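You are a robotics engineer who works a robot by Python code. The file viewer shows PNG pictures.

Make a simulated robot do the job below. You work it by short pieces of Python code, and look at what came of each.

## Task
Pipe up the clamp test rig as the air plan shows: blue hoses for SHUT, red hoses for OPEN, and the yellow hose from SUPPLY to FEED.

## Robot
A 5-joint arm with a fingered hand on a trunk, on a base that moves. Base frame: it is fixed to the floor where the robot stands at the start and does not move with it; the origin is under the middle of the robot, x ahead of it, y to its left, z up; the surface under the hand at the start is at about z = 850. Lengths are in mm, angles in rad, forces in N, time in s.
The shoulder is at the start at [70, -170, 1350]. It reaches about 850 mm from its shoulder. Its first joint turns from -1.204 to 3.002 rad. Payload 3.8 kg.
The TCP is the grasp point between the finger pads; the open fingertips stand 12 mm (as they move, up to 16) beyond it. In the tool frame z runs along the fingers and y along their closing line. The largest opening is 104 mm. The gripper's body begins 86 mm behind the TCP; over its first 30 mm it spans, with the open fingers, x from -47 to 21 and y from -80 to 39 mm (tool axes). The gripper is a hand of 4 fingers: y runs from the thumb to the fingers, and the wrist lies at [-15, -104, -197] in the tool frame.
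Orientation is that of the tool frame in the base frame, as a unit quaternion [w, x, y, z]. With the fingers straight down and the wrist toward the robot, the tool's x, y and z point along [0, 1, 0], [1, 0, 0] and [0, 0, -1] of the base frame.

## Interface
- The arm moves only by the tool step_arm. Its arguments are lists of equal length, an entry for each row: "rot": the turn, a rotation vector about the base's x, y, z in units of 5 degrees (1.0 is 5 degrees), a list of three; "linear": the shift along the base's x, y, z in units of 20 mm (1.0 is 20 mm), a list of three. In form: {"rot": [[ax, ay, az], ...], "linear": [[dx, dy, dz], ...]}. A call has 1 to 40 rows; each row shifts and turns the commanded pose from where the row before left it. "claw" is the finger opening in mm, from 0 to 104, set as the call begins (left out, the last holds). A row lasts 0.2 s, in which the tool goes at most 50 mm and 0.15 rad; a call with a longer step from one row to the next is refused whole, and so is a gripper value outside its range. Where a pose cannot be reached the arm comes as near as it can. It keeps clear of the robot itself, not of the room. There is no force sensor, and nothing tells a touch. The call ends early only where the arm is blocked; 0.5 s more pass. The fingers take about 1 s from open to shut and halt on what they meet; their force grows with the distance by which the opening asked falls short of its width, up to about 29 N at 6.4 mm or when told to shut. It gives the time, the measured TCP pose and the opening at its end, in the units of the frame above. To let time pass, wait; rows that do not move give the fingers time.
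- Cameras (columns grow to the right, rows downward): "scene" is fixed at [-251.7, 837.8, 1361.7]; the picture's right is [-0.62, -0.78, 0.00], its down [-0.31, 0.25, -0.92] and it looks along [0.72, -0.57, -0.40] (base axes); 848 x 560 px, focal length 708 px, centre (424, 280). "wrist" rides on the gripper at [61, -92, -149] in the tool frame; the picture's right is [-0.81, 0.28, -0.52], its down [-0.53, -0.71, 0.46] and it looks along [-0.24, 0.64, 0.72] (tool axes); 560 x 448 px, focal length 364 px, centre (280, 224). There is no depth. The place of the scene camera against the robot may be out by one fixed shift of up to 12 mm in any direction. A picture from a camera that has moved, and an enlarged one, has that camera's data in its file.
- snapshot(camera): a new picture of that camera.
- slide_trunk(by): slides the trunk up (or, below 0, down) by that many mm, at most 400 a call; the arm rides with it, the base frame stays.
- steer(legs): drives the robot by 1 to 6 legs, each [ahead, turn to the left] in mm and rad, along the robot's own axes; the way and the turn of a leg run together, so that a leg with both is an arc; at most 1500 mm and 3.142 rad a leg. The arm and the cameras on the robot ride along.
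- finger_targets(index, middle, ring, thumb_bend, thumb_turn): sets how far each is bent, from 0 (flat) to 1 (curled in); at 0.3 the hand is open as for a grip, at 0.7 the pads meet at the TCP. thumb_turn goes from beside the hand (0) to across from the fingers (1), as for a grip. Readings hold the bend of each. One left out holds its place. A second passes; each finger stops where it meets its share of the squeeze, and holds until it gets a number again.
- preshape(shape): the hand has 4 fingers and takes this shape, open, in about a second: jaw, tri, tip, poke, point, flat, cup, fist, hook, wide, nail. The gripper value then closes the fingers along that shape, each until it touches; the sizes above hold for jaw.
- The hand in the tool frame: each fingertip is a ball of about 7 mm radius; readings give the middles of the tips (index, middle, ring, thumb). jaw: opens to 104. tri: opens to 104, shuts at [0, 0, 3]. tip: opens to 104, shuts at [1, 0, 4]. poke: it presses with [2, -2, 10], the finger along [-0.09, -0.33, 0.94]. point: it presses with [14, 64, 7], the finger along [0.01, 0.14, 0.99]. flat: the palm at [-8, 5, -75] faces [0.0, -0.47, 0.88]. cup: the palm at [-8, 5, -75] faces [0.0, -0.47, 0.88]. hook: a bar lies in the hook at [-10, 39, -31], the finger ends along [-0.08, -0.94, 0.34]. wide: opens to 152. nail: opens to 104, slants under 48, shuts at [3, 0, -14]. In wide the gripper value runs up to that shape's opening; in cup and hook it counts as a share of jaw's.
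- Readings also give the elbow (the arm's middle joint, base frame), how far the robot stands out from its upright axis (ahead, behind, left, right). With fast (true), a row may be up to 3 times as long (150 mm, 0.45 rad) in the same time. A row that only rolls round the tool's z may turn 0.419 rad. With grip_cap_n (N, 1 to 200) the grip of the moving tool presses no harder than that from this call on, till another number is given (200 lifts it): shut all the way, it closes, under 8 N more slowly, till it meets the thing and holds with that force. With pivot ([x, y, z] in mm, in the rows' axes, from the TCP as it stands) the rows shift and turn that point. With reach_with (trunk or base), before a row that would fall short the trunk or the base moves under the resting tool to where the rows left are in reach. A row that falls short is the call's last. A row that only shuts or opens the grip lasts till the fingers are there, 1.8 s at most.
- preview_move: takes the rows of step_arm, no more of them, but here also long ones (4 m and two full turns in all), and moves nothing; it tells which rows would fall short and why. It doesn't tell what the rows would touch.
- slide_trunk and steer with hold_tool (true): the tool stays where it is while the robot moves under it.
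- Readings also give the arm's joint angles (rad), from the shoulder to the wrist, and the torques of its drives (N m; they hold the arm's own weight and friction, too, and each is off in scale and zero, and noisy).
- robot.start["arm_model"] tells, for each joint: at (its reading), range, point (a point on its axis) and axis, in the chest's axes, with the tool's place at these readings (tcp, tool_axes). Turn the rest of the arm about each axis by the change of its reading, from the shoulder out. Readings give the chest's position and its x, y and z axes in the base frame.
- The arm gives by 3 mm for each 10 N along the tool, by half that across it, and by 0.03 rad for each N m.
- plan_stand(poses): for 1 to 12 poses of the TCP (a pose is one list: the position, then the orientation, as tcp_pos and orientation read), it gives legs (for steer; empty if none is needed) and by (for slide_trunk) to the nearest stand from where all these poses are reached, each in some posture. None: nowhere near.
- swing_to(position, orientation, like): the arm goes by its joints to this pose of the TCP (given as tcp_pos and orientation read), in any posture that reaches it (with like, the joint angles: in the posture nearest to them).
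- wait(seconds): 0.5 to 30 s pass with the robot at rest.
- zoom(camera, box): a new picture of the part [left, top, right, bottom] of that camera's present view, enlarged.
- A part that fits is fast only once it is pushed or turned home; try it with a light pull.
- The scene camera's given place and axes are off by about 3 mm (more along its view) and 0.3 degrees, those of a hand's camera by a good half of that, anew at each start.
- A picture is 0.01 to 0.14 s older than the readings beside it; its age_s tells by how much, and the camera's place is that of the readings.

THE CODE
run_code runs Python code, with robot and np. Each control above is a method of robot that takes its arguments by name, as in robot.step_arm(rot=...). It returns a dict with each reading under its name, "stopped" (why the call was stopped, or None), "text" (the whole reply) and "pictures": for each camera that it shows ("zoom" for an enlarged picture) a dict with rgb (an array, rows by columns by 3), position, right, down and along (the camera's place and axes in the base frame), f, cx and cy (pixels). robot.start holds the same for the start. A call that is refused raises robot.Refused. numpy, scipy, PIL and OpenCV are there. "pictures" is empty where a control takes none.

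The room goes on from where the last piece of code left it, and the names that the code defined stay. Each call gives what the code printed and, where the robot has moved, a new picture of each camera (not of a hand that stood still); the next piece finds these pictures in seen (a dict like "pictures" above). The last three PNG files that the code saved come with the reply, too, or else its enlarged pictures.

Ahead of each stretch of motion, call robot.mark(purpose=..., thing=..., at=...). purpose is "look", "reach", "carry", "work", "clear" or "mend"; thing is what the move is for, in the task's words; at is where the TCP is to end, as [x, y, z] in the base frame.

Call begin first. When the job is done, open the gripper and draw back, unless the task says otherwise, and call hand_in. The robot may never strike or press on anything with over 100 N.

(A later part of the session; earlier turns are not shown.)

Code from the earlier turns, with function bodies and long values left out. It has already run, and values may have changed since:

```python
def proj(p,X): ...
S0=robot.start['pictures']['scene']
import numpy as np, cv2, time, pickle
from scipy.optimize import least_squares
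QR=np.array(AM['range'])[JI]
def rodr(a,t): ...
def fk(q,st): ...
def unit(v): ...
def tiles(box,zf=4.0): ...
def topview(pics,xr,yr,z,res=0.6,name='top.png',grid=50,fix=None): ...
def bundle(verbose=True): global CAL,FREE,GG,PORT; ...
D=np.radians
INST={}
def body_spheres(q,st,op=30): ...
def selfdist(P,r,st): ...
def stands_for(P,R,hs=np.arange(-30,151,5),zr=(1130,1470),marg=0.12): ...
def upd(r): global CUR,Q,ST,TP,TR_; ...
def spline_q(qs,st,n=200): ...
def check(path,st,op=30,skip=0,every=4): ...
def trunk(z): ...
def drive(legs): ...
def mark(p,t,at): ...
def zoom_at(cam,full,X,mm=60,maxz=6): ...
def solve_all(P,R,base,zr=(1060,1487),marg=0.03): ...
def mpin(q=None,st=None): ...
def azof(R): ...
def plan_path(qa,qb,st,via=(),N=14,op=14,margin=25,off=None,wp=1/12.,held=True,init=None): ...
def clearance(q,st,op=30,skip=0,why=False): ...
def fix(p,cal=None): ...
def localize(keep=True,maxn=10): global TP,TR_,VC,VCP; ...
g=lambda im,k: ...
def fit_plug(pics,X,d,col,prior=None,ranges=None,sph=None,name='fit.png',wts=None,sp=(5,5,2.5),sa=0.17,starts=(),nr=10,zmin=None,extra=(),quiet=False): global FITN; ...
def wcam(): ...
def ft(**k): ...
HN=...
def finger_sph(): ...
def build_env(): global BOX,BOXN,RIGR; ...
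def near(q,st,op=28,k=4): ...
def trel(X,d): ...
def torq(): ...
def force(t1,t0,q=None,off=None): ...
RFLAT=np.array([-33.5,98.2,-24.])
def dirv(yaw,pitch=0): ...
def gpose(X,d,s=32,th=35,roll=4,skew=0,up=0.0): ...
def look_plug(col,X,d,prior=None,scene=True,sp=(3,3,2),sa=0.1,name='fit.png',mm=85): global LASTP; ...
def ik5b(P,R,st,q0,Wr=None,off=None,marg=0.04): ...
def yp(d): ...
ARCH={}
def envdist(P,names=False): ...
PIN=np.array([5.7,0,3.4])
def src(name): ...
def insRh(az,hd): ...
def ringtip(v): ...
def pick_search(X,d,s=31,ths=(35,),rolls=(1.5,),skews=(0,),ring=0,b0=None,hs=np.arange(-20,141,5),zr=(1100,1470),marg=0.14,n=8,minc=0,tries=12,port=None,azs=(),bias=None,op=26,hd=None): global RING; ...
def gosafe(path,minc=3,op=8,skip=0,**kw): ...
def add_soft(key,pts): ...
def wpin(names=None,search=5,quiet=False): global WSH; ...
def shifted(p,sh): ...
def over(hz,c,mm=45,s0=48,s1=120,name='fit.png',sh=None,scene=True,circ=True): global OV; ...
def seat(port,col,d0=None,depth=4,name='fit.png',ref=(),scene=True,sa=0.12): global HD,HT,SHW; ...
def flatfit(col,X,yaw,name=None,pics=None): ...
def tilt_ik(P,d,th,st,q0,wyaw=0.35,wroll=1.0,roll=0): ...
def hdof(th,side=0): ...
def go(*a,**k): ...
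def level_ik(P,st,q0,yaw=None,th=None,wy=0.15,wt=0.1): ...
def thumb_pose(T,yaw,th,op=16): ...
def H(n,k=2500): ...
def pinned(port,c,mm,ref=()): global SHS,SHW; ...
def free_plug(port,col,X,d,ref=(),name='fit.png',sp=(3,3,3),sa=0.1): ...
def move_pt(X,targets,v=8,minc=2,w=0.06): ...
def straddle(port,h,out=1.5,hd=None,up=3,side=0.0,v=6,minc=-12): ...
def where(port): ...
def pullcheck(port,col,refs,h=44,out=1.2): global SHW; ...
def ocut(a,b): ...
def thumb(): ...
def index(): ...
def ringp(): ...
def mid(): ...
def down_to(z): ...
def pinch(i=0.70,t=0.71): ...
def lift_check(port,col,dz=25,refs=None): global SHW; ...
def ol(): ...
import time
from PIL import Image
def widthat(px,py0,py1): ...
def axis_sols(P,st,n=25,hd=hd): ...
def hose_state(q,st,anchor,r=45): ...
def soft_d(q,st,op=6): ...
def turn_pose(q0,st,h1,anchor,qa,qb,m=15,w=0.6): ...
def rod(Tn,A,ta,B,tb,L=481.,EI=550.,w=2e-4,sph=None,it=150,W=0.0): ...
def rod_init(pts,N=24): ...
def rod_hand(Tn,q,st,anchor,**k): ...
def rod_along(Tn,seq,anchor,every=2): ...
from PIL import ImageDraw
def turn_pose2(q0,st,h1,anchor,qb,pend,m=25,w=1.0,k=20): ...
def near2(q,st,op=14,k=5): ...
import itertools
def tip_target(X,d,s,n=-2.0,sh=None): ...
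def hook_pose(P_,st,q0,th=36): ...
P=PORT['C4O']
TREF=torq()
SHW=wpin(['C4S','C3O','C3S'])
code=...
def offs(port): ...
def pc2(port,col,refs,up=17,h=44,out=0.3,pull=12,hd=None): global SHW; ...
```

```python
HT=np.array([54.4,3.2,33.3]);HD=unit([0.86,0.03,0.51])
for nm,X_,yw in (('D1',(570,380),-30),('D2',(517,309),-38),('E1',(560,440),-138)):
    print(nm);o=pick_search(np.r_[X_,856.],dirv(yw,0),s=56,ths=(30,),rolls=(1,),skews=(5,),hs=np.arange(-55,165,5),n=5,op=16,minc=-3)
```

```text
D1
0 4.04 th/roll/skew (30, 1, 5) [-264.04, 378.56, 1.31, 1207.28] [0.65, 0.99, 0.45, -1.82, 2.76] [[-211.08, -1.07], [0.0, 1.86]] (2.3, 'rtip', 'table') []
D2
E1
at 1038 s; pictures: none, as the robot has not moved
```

```python
print(src('stands_for')[1][:2000] if src('stands_for') else None);print(src('base_clear')[1][:800] if src('base_clear') else None)
RING=RFLAT
for nm,X_,yw in (('D1',(570,380),-30),('D2',(517,309),-38),('E1',(560,440),-138),('P',(475,451),-77),('Q2',(485,665),55)):
    G,R=gpose(np.r_[X_,857.],dirv(yw,0),56,30,1,5);S=stands_for(G-R@PIN,R,np.arange(-100,180,10),(1060,1480),0.1)
    print(nm,len(S))
    for h in np.unique(S[:,2].round(2)):
        A=S[np.abs(S[:,2]-h)<0.02];i=np.argmin(np.hypot(A[:,0]+63,A[:,1]-374));print('   ',round(np.degrees(h)),len(A),A[i,:4].round().tolist(),A[i,4:].round(1).tolist())
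```

```text
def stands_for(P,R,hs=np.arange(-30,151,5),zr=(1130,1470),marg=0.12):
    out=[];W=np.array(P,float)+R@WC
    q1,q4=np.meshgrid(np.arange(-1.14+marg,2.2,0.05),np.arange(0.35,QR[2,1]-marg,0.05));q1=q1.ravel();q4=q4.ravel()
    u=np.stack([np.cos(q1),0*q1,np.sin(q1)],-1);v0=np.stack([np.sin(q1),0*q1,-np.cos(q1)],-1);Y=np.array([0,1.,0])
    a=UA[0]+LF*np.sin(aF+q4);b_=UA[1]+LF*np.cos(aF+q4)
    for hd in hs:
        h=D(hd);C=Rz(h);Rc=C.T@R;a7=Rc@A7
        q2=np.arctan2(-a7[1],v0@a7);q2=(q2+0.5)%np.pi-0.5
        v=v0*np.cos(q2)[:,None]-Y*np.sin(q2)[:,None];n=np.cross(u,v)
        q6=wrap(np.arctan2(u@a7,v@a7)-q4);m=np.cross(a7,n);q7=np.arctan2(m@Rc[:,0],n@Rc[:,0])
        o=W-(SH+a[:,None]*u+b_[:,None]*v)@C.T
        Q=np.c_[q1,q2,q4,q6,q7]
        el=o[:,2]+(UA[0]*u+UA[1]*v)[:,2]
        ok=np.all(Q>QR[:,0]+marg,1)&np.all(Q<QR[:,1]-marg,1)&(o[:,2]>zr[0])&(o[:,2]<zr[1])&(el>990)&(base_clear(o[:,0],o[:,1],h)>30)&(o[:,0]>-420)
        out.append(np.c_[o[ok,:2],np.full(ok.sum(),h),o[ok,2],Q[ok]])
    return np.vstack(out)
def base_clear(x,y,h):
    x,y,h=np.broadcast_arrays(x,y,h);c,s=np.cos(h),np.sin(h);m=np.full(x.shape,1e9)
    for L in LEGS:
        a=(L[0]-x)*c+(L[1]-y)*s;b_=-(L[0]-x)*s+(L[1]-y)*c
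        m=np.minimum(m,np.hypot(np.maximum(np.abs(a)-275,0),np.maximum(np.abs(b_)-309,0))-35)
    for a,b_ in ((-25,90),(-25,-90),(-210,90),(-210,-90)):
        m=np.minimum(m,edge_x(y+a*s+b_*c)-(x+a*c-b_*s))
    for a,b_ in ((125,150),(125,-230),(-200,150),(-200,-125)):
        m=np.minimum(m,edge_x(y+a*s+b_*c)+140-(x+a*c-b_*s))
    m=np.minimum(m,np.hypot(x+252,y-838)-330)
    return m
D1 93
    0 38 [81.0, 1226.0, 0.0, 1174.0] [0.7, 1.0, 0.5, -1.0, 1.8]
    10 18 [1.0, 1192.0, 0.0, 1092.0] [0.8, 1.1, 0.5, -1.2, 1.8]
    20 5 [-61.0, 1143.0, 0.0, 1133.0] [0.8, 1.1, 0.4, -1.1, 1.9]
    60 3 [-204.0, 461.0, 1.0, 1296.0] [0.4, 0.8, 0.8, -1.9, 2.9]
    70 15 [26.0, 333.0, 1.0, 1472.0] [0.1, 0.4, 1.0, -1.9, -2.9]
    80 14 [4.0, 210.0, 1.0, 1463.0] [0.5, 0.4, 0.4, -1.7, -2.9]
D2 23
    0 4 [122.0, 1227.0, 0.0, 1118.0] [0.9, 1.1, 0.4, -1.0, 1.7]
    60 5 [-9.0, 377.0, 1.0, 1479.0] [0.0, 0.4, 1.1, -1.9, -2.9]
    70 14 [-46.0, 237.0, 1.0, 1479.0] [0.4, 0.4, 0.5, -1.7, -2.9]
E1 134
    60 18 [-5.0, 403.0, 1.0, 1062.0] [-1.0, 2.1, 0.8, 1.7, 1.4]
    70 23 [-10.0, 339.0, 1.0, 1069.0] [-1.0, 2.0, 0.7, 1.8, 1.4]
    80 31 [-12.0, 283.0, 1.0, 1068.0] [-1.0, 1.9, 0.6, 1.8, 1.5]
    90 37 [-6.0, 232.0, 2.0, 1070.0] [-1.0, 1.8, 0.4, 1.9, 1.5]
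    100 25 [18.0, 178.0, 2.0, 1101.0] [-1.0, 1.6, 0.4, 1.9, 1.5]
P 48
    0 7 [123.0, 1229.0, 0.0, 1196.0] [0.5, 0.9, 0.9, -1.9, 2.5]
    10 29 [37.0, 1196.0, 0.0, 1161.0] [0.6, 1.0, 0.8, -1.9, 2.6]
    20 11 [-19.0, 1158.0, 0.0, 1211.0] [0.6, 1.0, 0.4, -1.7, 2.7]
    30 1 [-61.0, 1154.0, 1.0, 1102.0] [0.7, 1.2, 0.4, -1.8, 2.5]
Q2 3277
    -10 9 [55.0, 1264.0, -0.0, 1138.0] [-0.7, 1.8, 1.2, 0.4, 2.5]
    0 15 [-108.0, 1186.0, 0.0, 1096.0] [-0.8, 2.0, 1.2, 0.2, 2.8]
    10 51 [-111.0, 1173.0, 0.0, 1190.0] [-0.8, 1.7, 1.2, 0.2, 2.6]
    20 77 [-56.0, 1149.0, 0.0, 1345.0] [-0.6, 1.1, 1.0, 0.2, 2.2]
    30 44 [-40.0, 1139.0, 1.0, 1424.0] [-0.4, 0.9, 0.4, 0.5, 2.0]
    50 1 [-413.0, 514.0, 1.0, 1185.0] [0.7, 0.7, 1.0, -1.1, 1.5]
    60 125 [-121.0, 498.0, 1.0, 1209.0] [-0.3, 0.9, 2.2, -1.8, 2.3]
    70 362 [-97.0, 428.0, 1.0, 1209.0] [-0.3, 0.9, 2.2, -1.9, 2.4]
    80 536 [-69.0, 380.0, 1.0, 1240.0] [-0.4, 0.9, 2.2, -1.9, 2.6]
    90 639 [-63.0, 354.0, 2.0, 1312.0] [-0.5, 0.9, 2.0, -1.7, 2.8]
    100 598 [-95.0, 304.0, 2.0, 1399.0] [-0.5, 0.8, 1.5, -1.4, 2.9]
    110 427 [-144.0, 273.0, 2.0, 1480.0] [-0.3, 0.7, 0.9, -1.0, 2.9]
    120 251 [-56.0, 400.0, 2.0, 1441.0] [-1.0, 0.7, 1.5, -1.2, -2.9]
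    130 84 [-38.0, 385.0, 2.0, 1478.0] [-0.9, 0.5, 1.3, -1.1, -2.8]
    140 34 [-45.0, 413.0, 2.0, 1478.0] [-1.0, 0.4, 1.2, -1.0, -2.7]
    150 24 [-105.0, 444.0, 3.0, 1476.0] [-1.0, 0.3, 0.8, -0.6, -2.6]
at 1038 s; pictures: none, as the robot has not moved
```

```python
def spot_search(X,d,b,hs,ths=(30,),rolls=(1,),skews=(5,),s=56,op=16,zr=(1060,1487),show=12,minc=-3):
    out=[]
    for h in hs:
        for th,ro,sk in itertools.product(ths,rolls,skews):
            G,R=gpose(X,d,s,th,ro,sk)
            for q,z in solve_all(G-R@PIN,R,np.array([b[0],b[1],h,0]),zr,0.06):
                c=clearance(q,np.r_[b[:2],h,z],op,2,True)
                if c[0]>minc and c[4]>15: out.append((h,th,ro,sk,round(z),q,c))
    for o in out[:show]: print(round(o[0],2),o[1:5],o[5].round(2).tolist(),o[6][:3])
    return out
RING=RFLAT;t0=time.time()
for nm,X_,yw in (('D1',(570,380),-30),('D2',(517,309),-38)):
    print(nm);o=spot_search(np.r_[X_,860.],dirv(yw,0),ST,(0.2,0.5,0.8,1.1,1.4),ths=(5,15,28),rolls=(-6,0,6),skews=(-12,0,12),show=30)
print(time.time()-t0)
```

```text
D1
0.8 (5, -6, 0, 1418) [0.44, 0.33, 0.95, -1.88, 2.71] (14.0, 'rtip', 'table')
0.8 (5, 0, 12, 1416) [0.64, 0.32, 0.57, -1.84, 2.86] (19.8, 'tip_', 'table')
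1.1 (5, 6, -12, 1487) [0.52, 0.48, 0.28, -1.5, 2.61] (17.0, 'tip_', 'table')
1.1 (15, 6, -12, 1446) [0.22, 0.49, 0.93, -1.82, 2.78] (16.5, 'tip_', 'table')
1.1 (15, 6, 0, 1469) [0.44, 0.46, 0.47, -1.65, 2.91] (16.4, 'tip_', 'table')
D2
0.8 (5, 6, 0, 1451) [0.4, 0.34, 0.78, -1.91, 2.81] (16.9, 'tip_', 'table')
0.6652543544769287
at 1038 s; pictures: none, as the robot has not moved
```

```python
X1,d1=flatfit('blue',np.array([566,382,856.]),-30)[:2];print(X1,yp(d1))
```

```text
fit n [59] err 0.05 tip [562.6, 384.4, 857.8] yaw -27.7 pitch -0.4
[562.59 384.36 857.8 ] (-28, 0)
at 1038 s; pictures: 2321_zoom.png
```

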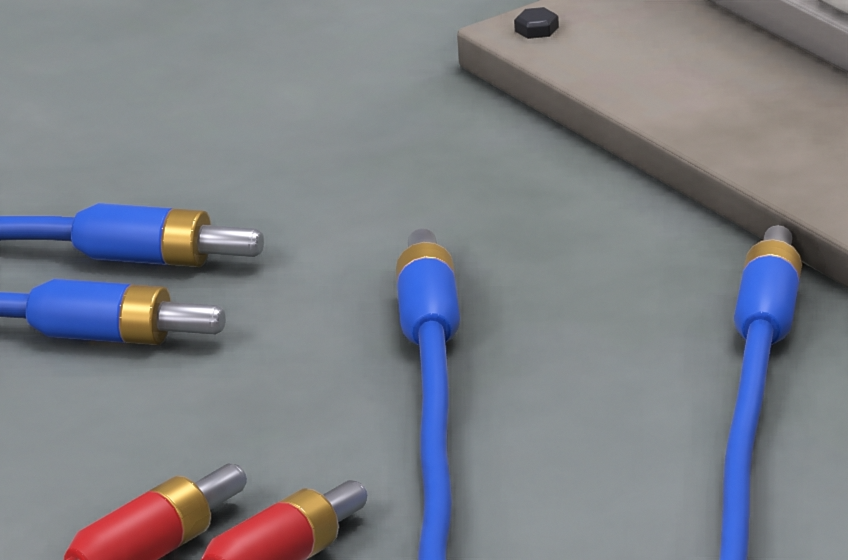

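```python
RING=RFLAT;o=spot_search(X1+[0,0,1.5],d1,ST,np.arange(0.7,1.55,0.1),ths=(20,25,30),rolls=(-5,0,5,10),skews=(-15,-8,0,8),show=40)
print('near stands')
for b in ((-63,300),(-120,300),(-140,374),(0,374),(0,320),(-140,440),(-200,400)):
    o=spot_search(X1+[0,0,1.5],d1,b,np.arange(0.9,1.45,0.1),ths=(28,),rolls=(0,4),skews=(-6,0,6),show=0);print(b,[(round(a[0],1),a[2],a[3],a[4],round(float(np.minimum(a[5]-QR[:,0],QR[:,1]-a[5]).min()),2)) for a in o])
```

```text
1.1 (20, -5, -15, 1466) [0.01, 0.48, 1.18, -1.66, 2.91] (3.3, 'rtip', 'table')
1.1 (20, 0, -15, 1430) [0.03, 0.5, 1.27, -1.84, 2.85] (8.6, 'rtip', 'plate')
1.1 (20, 0, -8, 1458) [0.13, 0.47, 1.05, -1.76, 2.93] (12.8, 'rtip', 'table')
1.2 (20, 5, -15, 1485) [0.09, 0.49, 0.9, -1.65, 2.87] (15.7, 'rtip', 'plate')
1.2 (20, 10, -15, 1448) [0.09, 0.52, 1.01, -1.83, 2.82] (14.1, 'tip_', 'table')
1.2 (20, 10, -8, 1462) [0.2, 0.5, 0.8, -1.77, 2.89] (13.8, 'tip_', 'table')
1.2 (25, 5, -15, 1437) [-0.02, 0.53, 1.2, -1.83, 2.94] (12.8, 'rtip', 'plate')
near stands
(-63, 300) []
(-120, 300) []
(-140, 374) [(np.float64(1.2), 4, -6, 1407, 0.06)]
(0, 374) []
(0, 320) []
(-140, 440) [(np.float64(1.1), 4, -6, 1403, 0.1)]
(-200, 400) [(np.float64(1.1), 0, -6, 1335, 0.19), (np.float64(1.1), 0, 0, 1324, 0.15), (np.float64(1.1), 0, 6, 1311, 0.11), (np.float64(1.2), 0, -6, 1407, 0.14), (np.float64(1.2), 0, 0, 1392, 0.11), (np.float64(1.2), 0, 6, 1373, 0.07), (np.float64(1.2), 4, -6, 1376, 0.18), (np.float64(1.2), 4, 0, 1360, 0.15), (np.float64(1.2), 4, 6, 1341, 0.11), (np.float64(1.3), 0, -6, 1425, 0.1), (np.float64(1.3), 4, -6, 1409, 0.17), (np.float64(1.3), 4, 0, 1387, 0.14), (np.float64(1.3), 4, 6, 1363, 0.1)]
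at 1038 s; pictures: none, as the robot has not moved
```

```python
p=robot.zoom(camera='scene',box=[380,110,620,290])['pictures']['zoom'];fS=fix(p)
r0=ARCH['r'].copy();A_=np.array([613,61,975.]);B_=np.array([444,130,955.]);ax=unit(B_-A_)
def rot_r(ph):
    v=r0-A_;h=np.linalg.norm(v-np.outer(v@ax,ax),axis=1);w=np.clip((r0[:,2]-965)/70,0,1)
    return np.array([A_+rodr(ax,ph*wi)@vi for vi,wi in zip(v,w)])
im=Image.fromarray(g(p['rgb'],0.85));dr=ImageDraw.Draw(im)
for ph,c in ((0,(0,255,255)),(0.2,(0,255,0)),(0.35,(255,255,0))): dr.line([tuple(a) for a in proj(fS,rot_r(ph))],fill=c);print(rot_r(ph)[np.argmax(rot_r(ph)[:,1])].round())
Tn=rod_init([[609,116,957],[625,100,1010],[680,40,1040],[690,-10,1080],[640,-20,1105],[540,-50,1050],[470,-85,990],[459,-89,941]])
Tn,x=rod(Tn,PORT['V3O']+[0,0,33],np.array([0,0,1.]),PORT['C4O']+[0,0,33],np.array([0,0,-1.]),L=490,it=30);dr.line([tuple(a) for a in proj(fS,x)],fill=(255,0,255));print(x[::2].round().tolist())
im.save('a.png')
```

```text
[ 551.  167. 1123.]
[ 565.  194. 1106.]
[ 574.  211. 1088.]
[[609.0, 116.0, 957.0], [615.0, 113.0, 997.0], [627.0, 97.0, 1033.0], [639.0, 69.0, 1060.0], [642.0, 33.0, 1079.0], [631.0, -4.0, 1090.0], [608.0, -38.0, 1091.0], [576.0, -62.0, 1085.0], [541.0, -79.0, 1073.0], [507.0, -87.0, 1052.0], [481.0, -90.0, 1021.0], [465.0, -90.0, 983.0], [459.0, -89.0, 943.0]]
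at 1038 s; pictures: a.png
```

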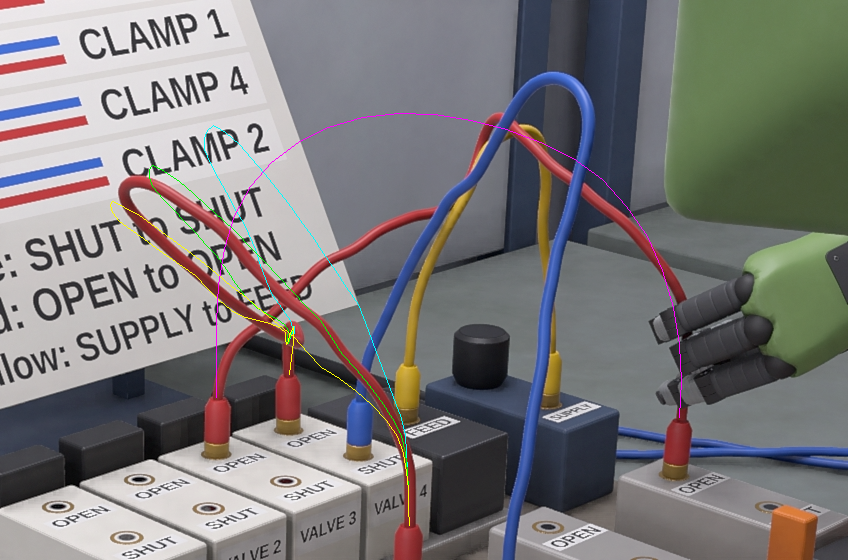

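```python
ARCH['r']=rot_r(0.27);add_soft('t',[[609,116,957],[615,108,985],[632,92,1003],[665,40,1022],[672,5,1030],[660,-15,1075],[630,-25,1098],[540,-52,1055],[475,-82,995],[459,-89,941]])
RING=ringtip(0.755)
def ins_list(b,port,hs,azs,th=35,h=36,zr=(1150,1486)):
    hd=hdof(th,0);out=[]
    for hh in hs:
        for az in azs:
            R=insRh(az,hd)
            for q,z in solve_all(PORT[port]+[0,0,h]-R@PIN,R,np.array([b[0],b[1],hh,0]),zr,0.1):
                s=np.r_[b[:2],hh,z];n=[a for a in near(q,s,6,12) if a[1]!='arch'][:1];so={}
                for a in near2(q,s,6,30): so.setdefault(a[2],[]).append((a[0],HN[a[1]]))
                print(hh,az,round(z),q.round(1).tolist(),[(a[0],a[1],round(a[2])) for a in n],{k:v[:2] for k,v in so.items()});out.append((hh,az,z,q))
    return out
o=ins_list(ST,'V3S',(0.2,0.35,0.5,0.65,0.8,1.0),range(-135,76,15))
```

```text
0.2 -45 1396 [-0.0, 0.4, 1.7, -0.7, -0.7] [] {'r': [(-16, 'palm4'), (-1, 'tbase')]}
0.2 -45 1165 [-0.7, 2.4, 2.2, -0.9, 1.4] [] {'r': [(-16, 'palm4'), (-1, 'tbase')]}
0.2 -15 1151 [-0.4, 1.9, 2.0, -0.2, 0.6] [('tip_', 'plugV4S', 28)] {'a': [(-31, 'wr1'), (-17, 'wrist')]}
0.35 -60 1221 [0.1, 0.8, 2.1, -1.4, -0.2] [] {'r': [(-9, 'palm4'), (-9, 'flange')]}
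0.35 -45 1312 [-0.2, 0.9, 2.0, -0.9, -0.2] [] {'r': [(-16, 'palm4'), (-1, 'tbase')]}
0.35 -45 1207 [-0.6, 1.9, 2.2, -1.0, 0.9] [] {'r': [(-16, 'palm4'), (-1, 'tbase')]}
0.35 -30 1277 [-0.5, 1.3, 2.0, -0.6, 0.2] [] {'a': [(-22, 'wr1'), (-11, 'wrist')], 'r': [(1, 'palm3'), (1, 'palm4')]}
0.35 -15 1308 [-0.5, 1.3, 1.8, -0.1, 0.1] [('tip_', 'plugV4S', 28)] {'a': [(-31, 'wr1'), (-17, 'wrist')]}
0.35 0 1299 [-0.6, 1.4, 1.7, 0.2, 0.1] [('tip_', 'plugV4S', 21)] {}
0.35 15 1264 [-0.6, 1.6, 1.5, 0.6, 0.1] [('tip_', 'plugV4S', 16)] {}
0.35 30 1200 [-0.6, 1.7, 1.4, 1.0, 0.1] [('tip_', 'plugV4S', 13)] {'a': [(-6, 'palm2')]}
0.5 -75 1207 [-0.0, 1.1, 2.1, -1.7, 0.2] [] {'r': [(-10, 'flange'), (-9, 'palm2')]}
0.5 -60 1258 [-0.4, 1.3, 2.1, -1.3, 0.5] [] {'r': [(-9, 'palm4'), (-9, 'flange')]}
0.5 0 1399 [-0.6, 1.2, 1.4, 0.4, -0.1] [('tip_', 'plugV4S', 21)] {}
0.5 15 1355 [-0.6, 1.3, 1.3, 0.7, -0.1] [('tip_', 'plugV4S', 16)] {}
0.5 30 1301 [-0.7, 1.5, 1.2, 1.0, -0.1] [('tip_', 'plugV4S', 13)] {'a': [(-6, 'palm2')]}
0.5 45 1227 [-0.7, 1.7, 1.1, 1.4, -0.1] [] {'a': [(-14, 'palm2'), (-7, 'tmcp')], 't': [(-13, 'wr1'), (-8, 'cam')], 'y': [(2, 'wrist')]}
0.65 -90 1263 [-0.2, 1.1, 2.0, -1.8, 0.5] [('idip', 'plugV3O', 18)] {'r': [(-5, 'flange'), (-4, 'rmcp')]}
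0.65 -75 1300 [-0.5, 1.3, 2.0, -1.5, 0.8] [] {'r': [(-10, 'flange'), (-9, 'palm2')]}
0.65 0 1479 [-0.5, 0.9, 1.1, 0.6, -0.3] [('tip_', 'plugV4S', 21)] {}
0.65 15 1421 [-0.7, 1.1, 1.1, 0.8, -0.2] [('tip_', 'plugV4S', 16)] {}
0.65 30 1362 [-0.7, 1.3, 1.0, 1.1, -0.2] [('tip_', 'plugV4S', 13)] {'a': [(-6, 'palm2')]}
0.65 45 1294 [-0.8, 1.5, 0.9, 1.4, -0.2] [] {'a': [(-14, 'palm2'), (-7, 'tmcp')], 't': [(-13, 'wr1'), (-8, 'cam')], 'y': [(2, 'wrist')]}
0.65 60 1208 [-0.8, 1.6, 0.7, 1.8, -0.3] [] {'y': [(-44, 'wrist'), (-23, 'wr1')], 't': [(-34, 'wr1'), (-15, 'wrist')], 'a': [(-9, 'thenar'), (-7, 'palm1')]}
0.8 -105 1349 [-0.3, 1.0, 1.7, -1.8, 0.8] [('ipip', 'plugV3O', 16)] {'r': [(-4, 'rmcp'), (-3, 'rpip')]}
0.8 -90 1360 [-0.5, 1.1, 1.8, -1.6, 0.9] [('idip', 'plugV3O', 18)] {'r': [(-5, 'flange'), (-4, 'rmcp')]}
0.8 -75 1359 [-0.9, 1.4, 1.9, -1.4, 1.2] [] {'r': [(-10, 'flange'), (-9, 'palm2')]}
0.8 15 1467 [-0.6, 1.0, 0.8, 1.0, -0.3] [('tip_', 'plugV4S', 16)] {}
0.8 30 1401 [-0.7, 1.1, 0.8, 1.3, -0.3] [('tip_', 'plugV4S', 13)] {'a': [(-6, 'palm2')]}
0.8 45 1329 [-0.8, 1.3, 0.7, 1.6, -0.3] [] {'a': [(-14, 'palm2'), (-7, 'tmcp')], 't': [(-13, 'wr1'), (-8, 'cam')], 'y': [(2, 'wrist')]}
0.8 60 1244 [-0.9, 1.5, 0.5, 1.9, -0.4] [] {'y': [(-44, 'wrist'), (-23, 'wr1')], 't': [(-34, 'wr1'), (-15, 'wrist')], 'a': [(-14, 'fa'), (-9, 'thenar')]}
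1.0 -135 1468 [0.1, 0.8, 0.7, -1.6, 1.0] [] {'r': [(-7, 'palm1'), (-6, 'rpip')]}
1.0 -120 1474 [-0.2, 0.8, 1.0, -1.6, 1.0] [('ipip', 'plugV3O', 11)] {'r': [(-8, 'palm1'), (-5, 'rpip')]}
1.0 -105 1461 [-0.4, 0.9, 1.3, -1.5, 1.0] [('ipip', 'plugV3O', 16)] {'r': [(-4, 'rmcp'), (-3, 'rpip')]}
1.0 -90 1437 [-0.7, 1.0, 1.6, -1.4, 1.1] [('idip', 'plugV3O', 18)] {'r': [(-5, 'flange'), (-4, 'rmcp')]}
1.0 30 1416 [-0.7, 1.0, 0.3, 1.6, -0.3] [('tip_', 'plugV4S', 13)] {'a': [(-6, 'palm2'), (-2, 'fa')]}
1.0 45 1334 [-0.8, 1.1, 0.3, 1.8, -0.4] [] {'a': [(-25, 'fa'), (-14, 'palm2')], 't': [(-13, 'wr1'), (-8, 'cam')], 'y': [(2, 'wrist')]}
at 1038 s; pictures: none, as the robot has not moved
```

```python
RING=RFLAT;G1=X1-d1*56
for h in (1.1,1.15,1.2):
  for th,ro,sk in ((22,2,-10),(24,3,-12),(20,2,-6),(26,5,-14)):
    G,R=gpose(X1+[0,0,1.5],d1,56,th,ro,sk)
    for q,z in solve_all(G-R@PIN,R,np.array([ST[0],ST[1],h,0]),(1100,1490),0.03):
        s=np.r_[ST[:2],h,z];out=[]
        for dp_,yw in (((15,30,35),-15),((25,55,35),-3)):
            q2,e,inf=tilt_ik(G+dp_,dirv(yw,0),35,s,q,0.5,0.5);out.append((q2.round(2).tolist(),round(e),inf))
        print(h,(th,ro,sk),round(z),q.round(2),[(a[0],a[1],round(a[2])) for a in near(q,s,16,2)],out)
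```

```text
1.1 (22, 2, -10) 1407 [ 0.06  0.51  1.28 -1.95  2.91] [('ttip', 'table', 1), ('itip', 'table', 2)] [([-0.03, 0.56, 1.54, -1.9, 2.92], 0, {'th': 26, 'side': 6, 'roll': -7}), ([-0.07, 0.56, 1.59, -1.76, 2.92], 0, {'th': 29, 'side': 0, 'roll': -14})]
1.1 (20, 2, -6) 1448 [ 0.16  0.47  1.03 -1.81  2.93] [('ttip', 'table', 1), ('itip', 'table', 2)] [([-0.02, 0.52, 1.41, -1.75, 2.92], 0, {'th': 24, 'side': 6, 'roll': -9}), ([-0.06, 0.53, 1.46, -1.62, 2.92], 0, {'th': 28, 'side': 0, 'roll': -16})]
1.15 (22, 2, -10) 1460 [ 0.08  0.49  1.05 -1.75  2.95] [('ttip', 'table', 1), ('itip', 'table', 2)] [([-0.04, 0.53, 1.34, -1.74, 2.92], 0, {'th': 24, 'side': 7, 'roll': -6}), ([-0.08, 0.54, 1.4, -1.6, 2.92], 0, {'th': 27, 'side': 1, 'roll': -12})]
1.15 (24, 3, -12) 1423 [ 0.02  0.52  1.25 -1.88  2.94] [('ttip', 'table', 1), ('itip', 'table', 2)] [([-0.05, 0.57, 1.47, -1.87, 2.92], 0, {'th': 26, 'side': 7, 'roll': -4}), ([-0.09, 0.58, 1.53, -1.74, 2.92], 0, {'th': 29, 'side': 2, 'roll': -10})]
1.2 (26, 5, -14) 1430 [-0.03  0.54  1.22 -1.86  2.96] [('ttip', 'table', 0), ('itip', 'table', 3)] [([-0.07, 0.58, 1.42, -1.88, 2.92], 0, {'th': 26, 'side': 8, 'roll': 0}), ([-0.12, 0.6, 1.49, -1.74, 2.92], 0, {'th': 28, 'side': 3, 'roll': -7})]
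at 1038 s; pictures: none, as the robot has not moved
```

```python
o=spot_search(X1+[0,0,1.5],d1,ST,np.arange(0.9,1.7,0.05),ths=(28,32,36),rolls=(-2,2,6),skews=(-5,3,10),show=30,minc=-6)
X2,d2=flatfit('blue',np.array([510,314,857.]),-36)[:2];print(X2,yp(d2))
o=spot_search(X2+[0,0,1.5],d2,ST,np.arange(0.7,1.7,0.05),ths=(28,32,36),rolls=(-2,2,6),skews=(-5,3,10),show=30,minc=-6)
```

```text
1.2 (36, -2, 10, 1458) [0.19, 0.48, 0.82, -1.75, -2.91] (-3.3, 'rtip', 'table')
1.25 (36, -2, 3, 1470) [0.09, 0.49, 0.88, -1.69, -2.93] (-3.6, 'rtip', 'table')
1.25 (36, 2, 10, 1463) [0.23, 0.49, 0.66, -1.71, -2.92] (2.9, 'rtip', 'table')
1.3 (36, 2, 10, 1484) [0.31, 0.5, 0.39, -1.54, -2.91] (2.9, 'rtip', 'table')
fit n [65] err 0.04 tip [509.6, 314.7, 858.0] yaw -39.6 pitch -0.0
[509.64 314.72 857.97] (-40, 0)
0.95 (28, -2, 10, 1466) [0.22, 0.37, 0.92, -1.84, -2.94] (2.8, 'rtip', 'table')
1.0 (32, -2, 10, 1462) [0.18, 0.39, 0.94, -1.85, -2.87] (-0.6, 'rtip', 'table')
1.05 (32, -2, 3, 1465) [0.08, 0.41, 1.05, -1.84, -2.91] (-2.7, 'rtip', 'plate')
1.05 (32, 2, 10, 1478) [0.25, 0.4, 0.71, -1.77, -2.88] (5.6, 'rtip', 'table')
1.05 (32, 6, 10, 1447) [0.23, 0.42, 0.83, -1.93, -2.91] (11.8, 'rtip', 'table')
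1.05 (36, -2, 10, 1460) [0.15, 0.41, 0.94, -1.86, -2.8] (-3.9, 'rtip', 'table')
1.1 (32, 2, 3, 1486) [0.15, 0.41, 0.82, -1.75, -2.92] (-2.1, 'rtip', 'plate')
1.1 (32, 6, 10, 1483) [0.32, 0.42, 0.51, -1.71, -2.9] (11.8, 'rtip', 'table')
1.1 (36, -2, 3, 1461) [0.04, 0.43, 1.05, -1.84, -2.83] (-4.1, 'rtip', 'table')
1.1 (36, 2, 10, 1476) [0.22, 0.41, 0.72, -1.78, -2.81] (2.3, 'rtip', 'table')
1.1 (36, 6, 10, 1447) [0.2, 0.43, 0.82, -1.93, -2.85] (8.4, 'rtip', 'table')
1.15 (36, 2, 3, 1483) [0.11, 0.43, 0.82, -1.76, -2.85] (-2.6, 'rtip', 'plate')
1.15 (36, 6, 3, 1459) [0.1, 0.45, 0.89, -1.88, -2.89] (-0.1, 'rtip', 'plate')
1.15 (36, 6, 10, 1480) [0.29, 0.43, 0.51, -1.72, -2.83] (8.4, 'rtip', 'table')
1.2 (36, 6, -5, 1466) [-0.01, 0.46, 1.0, -1.84, -2.93] (-2.2, 'rtip', 'plate')
at 1038 s; pictures: 2323_zoom.png
```

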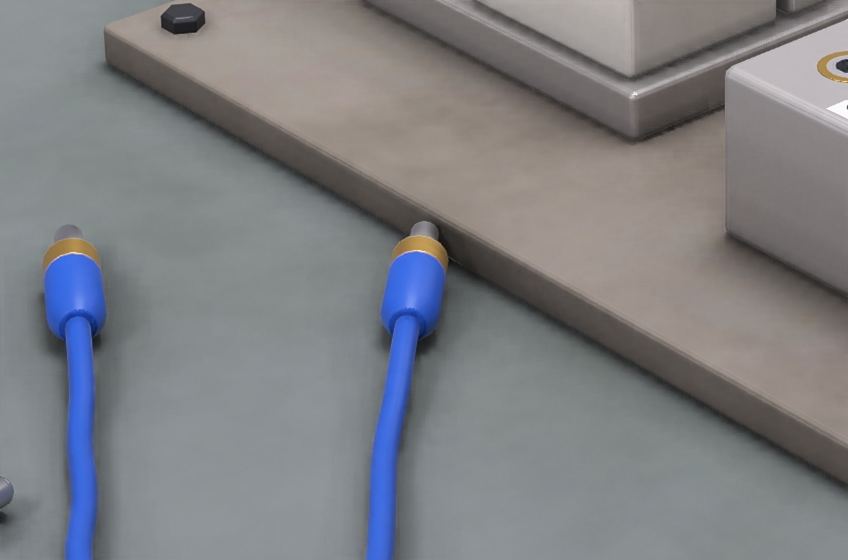

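```python
code='''
def body_d(q,st,op=16,held=False):
    P,r=body_spheres(q,st,op);d=envdist(P)-r
    if held: t,R,_,_=fk(q,st);d=np.r_[d,envdist(t+R@HT)-3.5]
    return d,selfdist(P[:-3],r[:-3],st)
def mid_pose(qa,qb,sts,q0=None,m=30,wa=1.,wb=1.,op=16,held=False,extra=None):
    def res(q):
        r=[np.maximum(m-body_d(q,s,op,held)[0],0)/4 for s in sts]
        r+=[np.maximum(40-body_d(q,sts[0],op)[1],0)/5,np.maximum(0.15-np.minimum(q-QR[:,0],QR[:,1]-q),0)*40,(q-qa)*wa,(q-qb)*wb]
        if extra: r.append(extra(q))
        return np.concatenate([np.ravel(a) for a in r])
    s=least_squares(res,(qa*wa**2+qb*wb**2)/(wa**2+wb**2) if q0 is None else q0,max_nfev=40);return s.x,s.cost
def turn_sts(st,h1,n=20): return [np.r_[st[:2],h,st[3]] for h in np.linspace(st[2],h1,n)]
def showq(q,st):
    t,R,_,_=fk(q,st);return (t+R@PIN).round().astype(int).tolist(),'plug',yp(R@HD),'z',yp(R[:,2])
'''
open('lib73.py','w').write(code);exec(code)
RING=ringtip(0.3);hP=1.06
G,R=gpose(X2+[0,0,1.5],d2,56,32,3,8);print(solve_all(G-R@PIN,R,np.array([ST[0],ST[1],hP,0]),(1100,1490),0.03))
(qg,zg),=solve_all(G-R@PIN,R,np.array([ST[0],ST[1],hP,0]),(1100,1490),0.03)
for q0 in (None,np.array([-0.3,1.4,1.2,0.8,-1.0]),np.array([0.3,0.9,1.4,-1.2,-2.4])):
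    qm,c=mid_pose(Q,qg,turn_sts(np.r_[ST[:3],zg],hP),q0,wa=0.8,wb=1.0);print(qm.round(2),round(c,1),showq(qm,np.r_[ST[:3],zg]),showq(qm,np.r_[ST[:2],hP,zg]),min(body_d(qm,s)[0].min() for s in turn_sts(np.r_[ST[:3],zg],hP)).round())
```

```text
[(array([ 0.21,  0.41,  0.8 , -1.82, -2.9 ]), np.float64(1469.9424216752384))]
[-0.9   1.2   1.8  -1.05 -0.17] 1633.2 ([413, -71, 1010], 'plug', (-131, -36), 'z', (-68, -15)) ([575, 237, 1010], 'plug', (-100, -36), 'z', (-37, -15)) -15.0
[-0.21  1.14  1.06  0.28 -1.34] 4.6 ([715, -1, 1161], 'plug', (-52, -22), 'z', (-4, 14)) ([797, 452, 1161], 'plug', (-21, -22), 'z', (27, 14)) 30.0
[ 0.21  0.98  1.42 -0.98 -2.15] 4.1 ([743, 30, 1255], 'plug', (-82, 10), 'z', (-22, 13)) ([806, 493, 1255], 'plug', (-51, 10), 'z', (9, 13)) 30.0
at 1038 s; pictures: none, as the robot has not moved
```

```python
s0=np.r_[ST[:3],zg];s1=np.r_[ST[:2],hP,zg]
ex=lambda q:((lambda F:F[0]+F[1]@PIN)(fk(q,s0))-[470,50,1200])/60
for q0 in (np.array([-0.7,1.6,1.2,1.2,-0.5]),np.array([0.2,0.9,1.9,-1.6,-2.0]),np.array([-0.3,1.2,2.0,-0.5,-1.2])):
    qm,c=mid_pose(Q,qg,turn_sts(s0,hP),q0,wa=0.8,wb=1.0,extra=ex);print(qm.round(2),round(c,1),showq(qm,s0),showq(qm,s1),min(body_d(qm,s)[0].min() for s in turn_sts(s0,hP)).round())
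```

```text
[-0.54  1.34  1.03  1.32 -1.15] 9.4 ([570, 110, 1193], 'plug', (6, -39), 'z', (44, 9)) ([616, 473, 1193], 'plug', (37, -39), 'z', (75, 9)) 30.0
[-0.3   1.08  2.08 -1.77 -1.65] 6.6 ([525, 45, 1201], 'plug', (-100, 11), 'z', (-41, 5)) ([611, 394, 1201], 'plug', (-69, 11), 'z', (-10, 5)) 30.0
[-0.19  0.94  2.22 -1.86 -1.69] 7.2 ([509, 103, 1201], 'plug', (-99, 1), 'z', (-40, -1)) ([568, 436, 1201], 'plug', (-68, 1), 'z', (-9, -1)) 30.0
at 1038 s; pictures: none, as the robot has not moved
```

```python
qm=np.array([-0.3,1.08,2.08,-1.77,-1.65]);RING=ringtip(0.45);o,l=ol();m=mpin()
qb_=ik5b(m-o*45+[0,0,12],TR_,ST,Q,None,PIN,0.08)[0];print(qb_.round(2),showq(qb_,ST))
for z in (ST[3],zg):
    s=np.r_[ST[:3],z];qm2,c=mid_pose(Q,qg,turn_sts(s,hP),qm,wa=0.8,wb=1.0,extra=lambda q:((lambda F:F[0]+F[1]@PIN)(fk(q,s))-[470,50,1200])/60);print(qm2.round(2),c,showq(qm2,s))
    p1=plan_path(qb_,qm2,s,via=[(400,-90,1150)],op=18,held=False,margin=30);check(p1,s,18)
    for q in p1[::len(p1)//6]: print('   ',q.round(1),showq(q,s))
```

```text
[-0.71  1.09  0.53  1.5  -0.39] ([416, -93, 974], 'plug', (151, -89), 'z', (14, -32))
[-0.2   1.14  2.09 -1.86 -1.53] 7.124490803351515 ([536, 37, 1188], 'plug', (-109, 7), 'z', (-49, 10))
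path: min clear (-27.7, 'wrist', 'arch') at 0.6 self 217 z 958.0 1197.0 len 963.0
    [-0.7  1.1  0.5  1.5 -0.4] ([416, -93, 974], 'plug', (151, -89), 'z', (14, -32))
    [-0.4  1.   0.5  1.2 -0.5] ([531, -76, 964], 'plug', (-20, -76), 'z', (-2, -17))
    [-0.8  1.3  0.5  1.7  0. ] ([433, -87, 1057], 'plug', (158, -70), 'z', (29, -45))
    [-0.7  1.6  1.   0.8  0.5] ([608, 12, 1061], 'plug', (166, -64), 'z', (-3, -56))
    [-0.6  1.5  1.9 -1.3  0.5] ([587, -3, 1120], 'plug', (-104, -74), 'z', (-73, -17))
    [-0.4  1.3  2.1 -1.9 -0.3] ([490, -14, 1192], 'plug', (-128, -36), 'z', (-87, 9))
    [-0.2  1.1  2.1 -1.9 -1.5] ([535, 36, 1189], 'plug', (-110, 6), 'z', (-50, 11))
[-0.19  0.98  2.03 -1.82 -1.64] 6.5432956071395285 ([524, 49, 1187], 'plug', (-107, 5), 'z', (-48, 2))
path: min clear (-3.9, 'mdip', 'arch') at 0.26 self 212 z 990.0 1204.0 len 734.0
    [-0.7  1.1  0.5  1.5 -0.4] ([416, -93, 1040], 'plug', (151, -89), 'z', (14, -32))
    [-1.1  1.4  0.8  1.2 -0.1] ([419, -90, 1035], 'plug', (-155, -62), 'z', (10, -58))
    [-1.   1.5  1.5 -0.3  0.1] ([487, -66, 992], 'plug', (-132, -49), 'z', (-52, -33))
    [-0.8  1.5  1.9 -1.6  0.3] ([489, -77, 1179], 'plug', (-121, -50), 'z', (-88, 2))
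    [-0.5  1.2  1.9 -1.9  0.2] ([452, -51, 1182], 'plug', (-138, -58), 'z', (-104, -5))
    [-0.3  1.1  2.  -1.9 -0.5] ([482, -8, 1190], 'plug', (-140, -36), 'z', (-89, 0))
    [-0.2  1.   2.  -1.8 -1.6] ([523, 47, 1188], 'plug', (-108, 4), 'z', (-49, 2))
at 1038 s; pictures: none, as the robot has not moved
```

```python
code='''
def jpath(qa,qb,st,init=(),N=14,op=16,margin=30,held=False,knot_extra=None,wl=0.0):
    """smooth joint path that keeps clear"""
    X=spline_q([qa]+list(init)+[qb],st,N+1) if len(init) else qa+(qb-qa)*np.linspace(0,1,N+1)[:,None]
    pos=lambda q:(lambda F:F[0]+F[1]@PIN)(fk(q,st));da,db=body_d(qa,st,op,held)[0],body_d(qb,st,op,held)[0];pa,pb=pos(qa),pos(qb)
    def knot(q,i):
        d,sd=body_d(q,st,op,held);p=pos(q);m=np.minimum(margin,np.minimum(da+np.linalg.norm(p-pa)*0.4,db+np.linalg.norm(p-pb)*0.4))
        r=np.r_[np.maximum(m-d,0)/4,np.maximum(30-sd,0)/5,np.maximum(min(0.12,np.minimum(qb-QR[:,0],QR[:,1]-qb).min(),np.minimum(qa-QR[:,0],QR[:,1]-qa).min())-np.minimum(q-QR[:,0],QR[:,1]-q),0)*40]
        return (np.r_[r,knot_extra(q,i/N)] if knot_extra else r),p
    def full(x):
        Y=np.vstack([qa,x.reshape(-1,5),qb]);K=[knot(q,i+1) for i,q in enumerate(Y[1:-1])];Pp=np.vstack([pa]+[k[1] for k in K]+[pb])
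        return Y,K,Pp
    def res(x):
        Y,K,Pp=full(x);return np.concatenate([k[0] for k in K]+[np.diff(Y,2,axis=0).ravel()*8,np.diff(Y,axis=0).ravel()*2,np.diff(Pp,2,axis=0).ravel()/25,np.diff(Pp,axis=0).ravel()/45])
    def jac(x):
        Y,K,Pp=full(x);n=len(K[0][0]);M=N-1;J1=np.zeros((n*M,5*M));JP=np.zeros((3*(N+1),5*M));JQ=np.zeros((5*(N+1),5*M));JQ[5:-5]=np.eye(5*M)
        for i in range(M):
            for j in range(5):
                q=Y[i+1].copy();q[j]+=2e-3;k=knot(q,i+1);J1[i*n:(i+1)*n,5*i+j]=(k[0]-K[i][0])/2e-3;JP[3*(i+1):3*(i+2),5*i+j]=(k[1]-K[i][1])/2e-3
        df=lambda J,k,o:np.diff(J.reshape(N+1,k,-1),o,axis=0).reshape(-1,5*M)
        return np.vstack([J1,df(JQ,5,2)*8,df(JQ,5,1)*2,df(JP,3,2)/25,df(JP,3,1)/45])
    s=least_squares(res,np.array(X)[1:-1].ravel(),jac,max_nfev=25);return spline_q(list(np.vstack([qa,s.x.reshape(-1,5),qb])),st)
'''
open('lib74.py','w').write(code);exec(code)
s=ST.copy();qm,c=mid_pose(qb_,np.array([-0.4,1.1,1.0,0.5,-1.2]),turn_sts(s0,hP),np.array([-0.8,1.5,0.7,1.7,-0.5]),wa=1,wb=1.0,extra=lambda q:((lambda F:F[0]+F[1]@PIN)(fk(q,s0))-[430,-20,1200])/50)
print(qm.round(2),round(c,1),showq(qm,s0),showq(qm,s1),min(body_d(qm,s)[0].min() for s in turn_sts(s0,hP)).round())
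p1=jpath(qb_,qm,s0);check(p1,s0,18)
for q in p1[::len(p1)//4]: print('   ',q.round(1),showq(q,s0))
RING=RFLAT;qh,e,er=ik5b(G+[0,0,32],R,s1,qg,None,PIN,0.06);print(qh.round(2),e,er.round(1))
p2=jpath(qm,qh,s1);check(p2,s1,16)
for q in p2[::len(p2)//8]: print('   ',q.round(1),showq(q,s1))
```

```text
[-0.83  1.45  0.63  1.85 -0.53] 1.8 ([467, -17, 1183], 'plug', (21, -85), 'z', (47, -26)) ([594, 311, 1183], 'plug', (52, -85), 'z', (78, -26)) 30.0
path: min clear (38.1, 'rtip', 'arch') at 0.72 self 227 z 1047.0 1190.0 len 169.0
    [-0.7  1.1  0.5  1.5 -0.4] ([416, -93, 1040], 'plug', (151, -89), 'z', (14, -32))
    [-0.7  1.2  0.6  1.6 -0.4] ([429, -74, 1076], 'plug', (55, -89), 'z', (23, -29))
    [-0.8  1.3  0.6  1.7 -0.5] ([442, -55, 1112], 'plug', (32, -87), 'z', (31, -28))
    [-0.8  1.4  0.6  1.8 -0.5] ([455, -36, 1148], 'plug', (25, -86), 'z', (39, -27))
[ 0.32  0.42  0.67 -1.95 -2.87] 0.01906142751917148 [ 6.  -2.6  6.8]
path: min clear (28.8, 'rtip', 'plate') at 0.8 self 118 z 891.0 1190.0 len 487.0
    [-0.8  1.5  0.6  1.8 -0.5] ([594, 311, 1183], 'plug', (52, -85), 'z', (78, -26))
    [-0.9  1.5  0.8  1.4 -0.8] ([635, 332, 1118], 'plug', (-2, -64), 'z', (66, -24))
    [-0.9  1.4  1.   0.8 -1.2] ([671, 346, 1067], 'plug', (-10, -38), 'z', (56, -19))
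    [-0.8  1.3  1.2  0.2 -1.5] ([697, 346, 1038], 'plug', (-17, -13), 'z', (44, -12))
    [-0.6  1.1  1.4 -0.4 -1.9] ([705, 332, 1021], 'plug', (-31, 7), 'z', (27, -7))
    [-0.3  0.9  1.4 -1.  -2.2] ([685, 325, 1000], 'plug', (-44, 17), 'z', (8, -12))
    [-0.   0.7  1.3 -1.5 -2.5] ([636, 326, 970], 'plug', (-50, 18), 'z', (-13, -28))
    [ 0.2  0.6  1.  -1.8 -2.7] ([557, 336, 928], 'plug', (-54, 12), 'z', (-37, -45))
at 1038 s; pictures: none, as the robot has not moved
```

```python
mark('clear','plugged red hose',[467,-17,1183])
ft(index=0.635,thumb_bend=0.65,thumb_turn=0.965,ring=0.5);RING=ringtip(0.5)
qm_=qm;gosafe(spline_q([Q,ik5b(m-o*20+[0,0,3],TR_,ST,Q,None,PIN,0.08)[0],qb_]+list(jpath(qb_,qm,ST)[[len(p1)//3,2*len(p1)//3]])+[qm],ST),minc=5,op=18,v=30,w=0.13,acc=6)
trunk(zg);print(min(body_d(Q,s)[0].min() for s in turn_sts(ST,hP)))
assert min(body_d(Q,s)[0].min() for s in turn_sts(ST,hP))>15
mark('reach','blue hose',G);drive([[0,hP-ST[2]]])
```

```text
{'index': 0.635, 'thumb_bend': 0.65, 'thumb_turn': 0.965, 'ring': 0.5} t 1039.6 fingers op 16.6 bend [0.62, 0.86, 0.51, 0.65, 0.99] [[6.0, 15.7, 3.8], [-9.2, -14.2, -29.6], [-26.9, 32.9, 0.4], [4.2, -14.8, 3.0]] 
path: min clear (5.8, 'ttip', 'arch') at 0.0 self 227 z 969.0 1123.0 len 219.0
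t 1042.7 stopped None tcp [467.0, -18.3, 1124.3] op 16.6 st [-62.3, 375.1, 0.52, 1403.8] q [-0.82, 1.45, 0.62, 1.85, -0.52] model-meas [0.4, -0.4, -0.6] 0.13
   joints allow a turn about the tool's z of : [0.0, 0.0]
   rows 13 end err [1.3, 0.3, 1.4] [0.18, -0.05, -0.17]
t 1044.0 stopped None tcp [466.3, -18.7, 1190.0] op 16.6 st [-62.9, 375.1, 0.52, 1469.1] q [-0.82, 1.45, 0.62, 1.85, -0.52] model-meas [0.3, 0.6, -1.1] 0.12
29.316302944275414
t 1046.1 stopped None tcp [593.6, 309.2, 1188.7] op 16.6 st [-63.8, 374.2, 1.06, 1473.4] q [-0.83, 1.45, 0.63, 1.84, -0.53] model-meas [-1.4, 0.1, 1.0] 0.12
at 1046 s; pictures: scene, wrist
```

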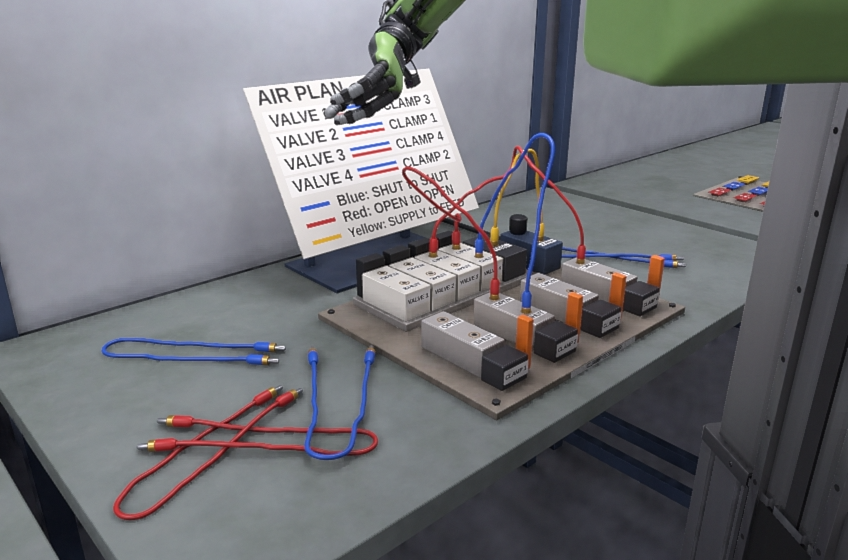

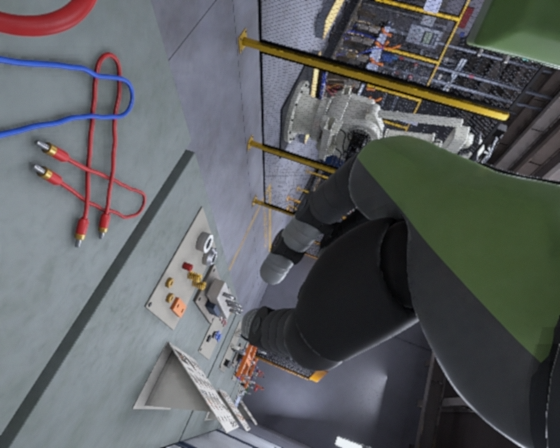

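```python
RING=RFLAT;qh,e,er=ik5b(G+[0,0,28],R,ST,qg,None,PIN,0.06);print(qh.round(2),e,er.round(1))
p2=jpath(Q,qh,ST);check(p2,ST,16);go(p2,dry=True,v=32,w=0.14)
ft(ring=0.0)
gosafe(p2,minc=10,op=16,v=32,w=0.14,acc=6)
XD,dD=look_plug('blue',X2,d2,lambda X,d:[(X[2]-858)/1.5,d[2]/0.05],name=None,sp=(3,3,1),sa=0.08)
PP=over(lambda s:(XD-dD*s,),XD-dD*50,mm=55,s0=0,s1=120)
```

```text
[ 0.16  0.42  0.95 -1.94 -2.9 ] 0.004750491333534484 [ 1.3  0.4 -0.7]
path: min clear (26.3, 'rtip', 'plate') at 1.0 self 118 z 887.0 1190.0 len 494.0
36 rows; every row is in reach
{'ring': 0.0} t 1048.0 fingers op 16.5 bend [0.62, 0.86, 0.0, 0.65, 0.99] [[5.9, 17.4, 3.8], [-9.2, -14.2, -29.6], [-31.9, 97.4, -22.9], [4.2, -14.8, 3.0]] 
path: min clear (26.0, 'rtip', 'plate') at 1.0 self 118 z 887.0 1190.0 len 494.0
t 1056.3 stopped None tcp [462.7, 356.4, 886.3] op 16.5 st [-63.5, 374.0, 1.059, 1473.4] q [0.16, 0.42, 0.95, -1.94, -2.9] model-meas [-0.8, -0.9, 0.5] 0.05
   joints allow a turn about the tool's z of : [0.0, 0.0]
   rows 39 end err [-0.7, 0.7, 0.0] [0.0, -0.04, -0.16]
fit n [61, 19] err 0.09 tip [512.9, 313.6, 855.7] yaw -38.7 pitch 2.0
  theta 31.1 side -8.4 {'i': [60.4, 18.4, 32.7], 'm': [85.7, -17.3, 53.5], 'r': [117.9, 90.3, 36.5], 't': [57.6, -13.7, 32.5]} op 16.5
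at 1056 s; pictures: scene, wrist, fit.png
```

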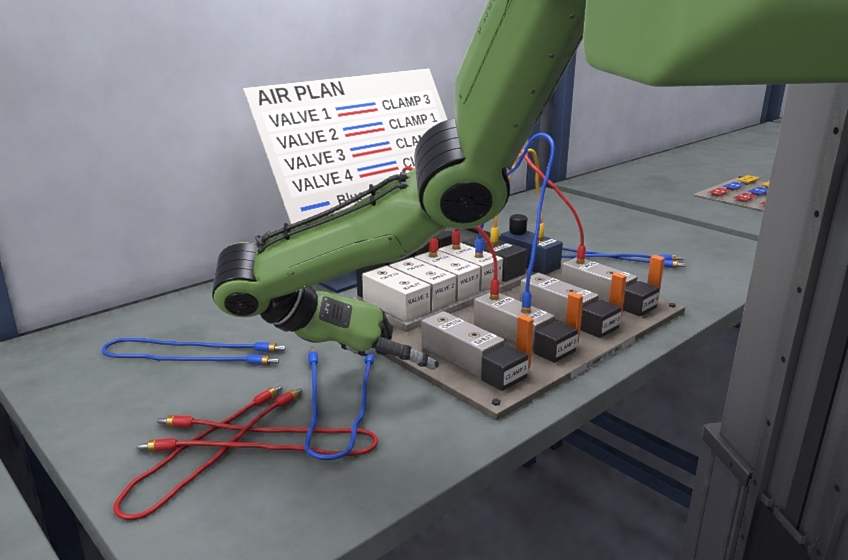

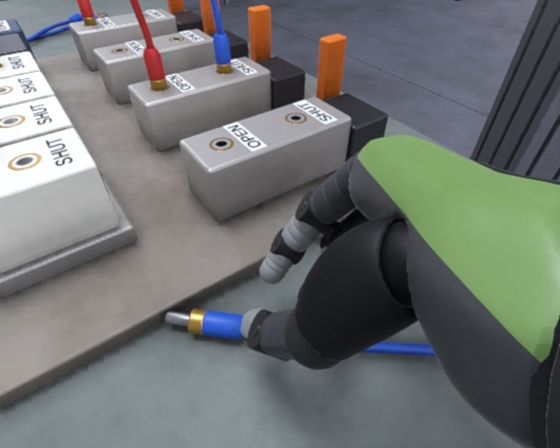

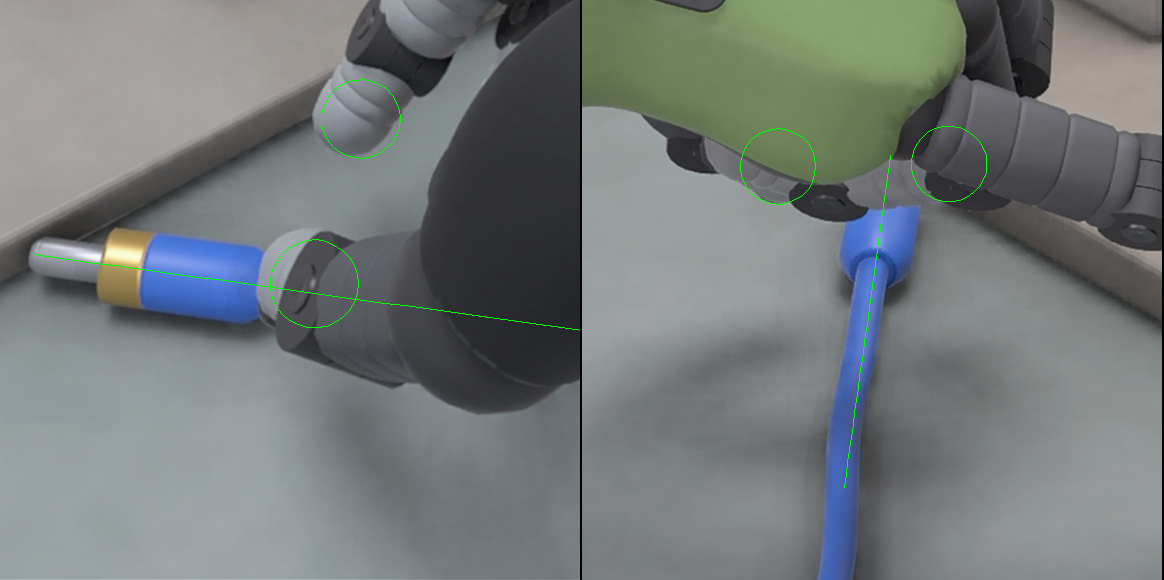

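```python
code='''
def look2(col,X,d,prior=None,scene=True,sp=(3,3,1.5),sa=0.08,mm=85):
    """a loose plug in the rig's frame, the hand camera shifted by SHW"""
    c=X-d*20;pw=zoom_at('wrist',wcam(),c,mm);ps=zoom_at('scene',S0,c,90) if scene else None
    pics=([shifted(pw,SHW)] if pw is not None else [])+([shifted(ps,np.zeros(3))] if ps is not None else [])
    X,d=fit_plug(pics,X,d,col,prior,None,finger_sph(),None,sp=sp,sa=sa);trel(X-SHW,d);return X,d
'''
open('lib75.py','w').write(code);exec(code)
SHW=wpin(['C1O','C1S','V1S','V2S'])
XD,dD=look2('blue',XD,dD,lambda X,d:[(X[2]-858)/1.5,d[2]/0.05])
print(tip_target(XD,dD,56,-0,SHW).round(1),(mid()+SHW).round(1),(index()+SHW).round(1),(thumb()+SHW).round(1))
```

```text
wpin ['C1O', 'C1S', 'V1S'] [-2.  -1.7 -0.8] res 0.16
fit n [79, 20] err 0.07 tip [511.0, 313.8, 857.7] yaw -39.6 pitch 0.7
  theta 32.5 side -7.6 {'i': [59.7, 20.5, 28.4], 'm': [86.0, -14.8, 48.5], 'r': [116.2, 93.2, 31.1], 't': [57.3, -11.6, 28.2]} op 16.5
[  3.9   0.2 -28.5] [463.9 349.3 885.5] [452.7 337.7 886.6] [475.1 360.9 884.4]
at 1056 s; pictures: 2339_zoom.png, 2340_zoom.png, 2341_zoom.png
```

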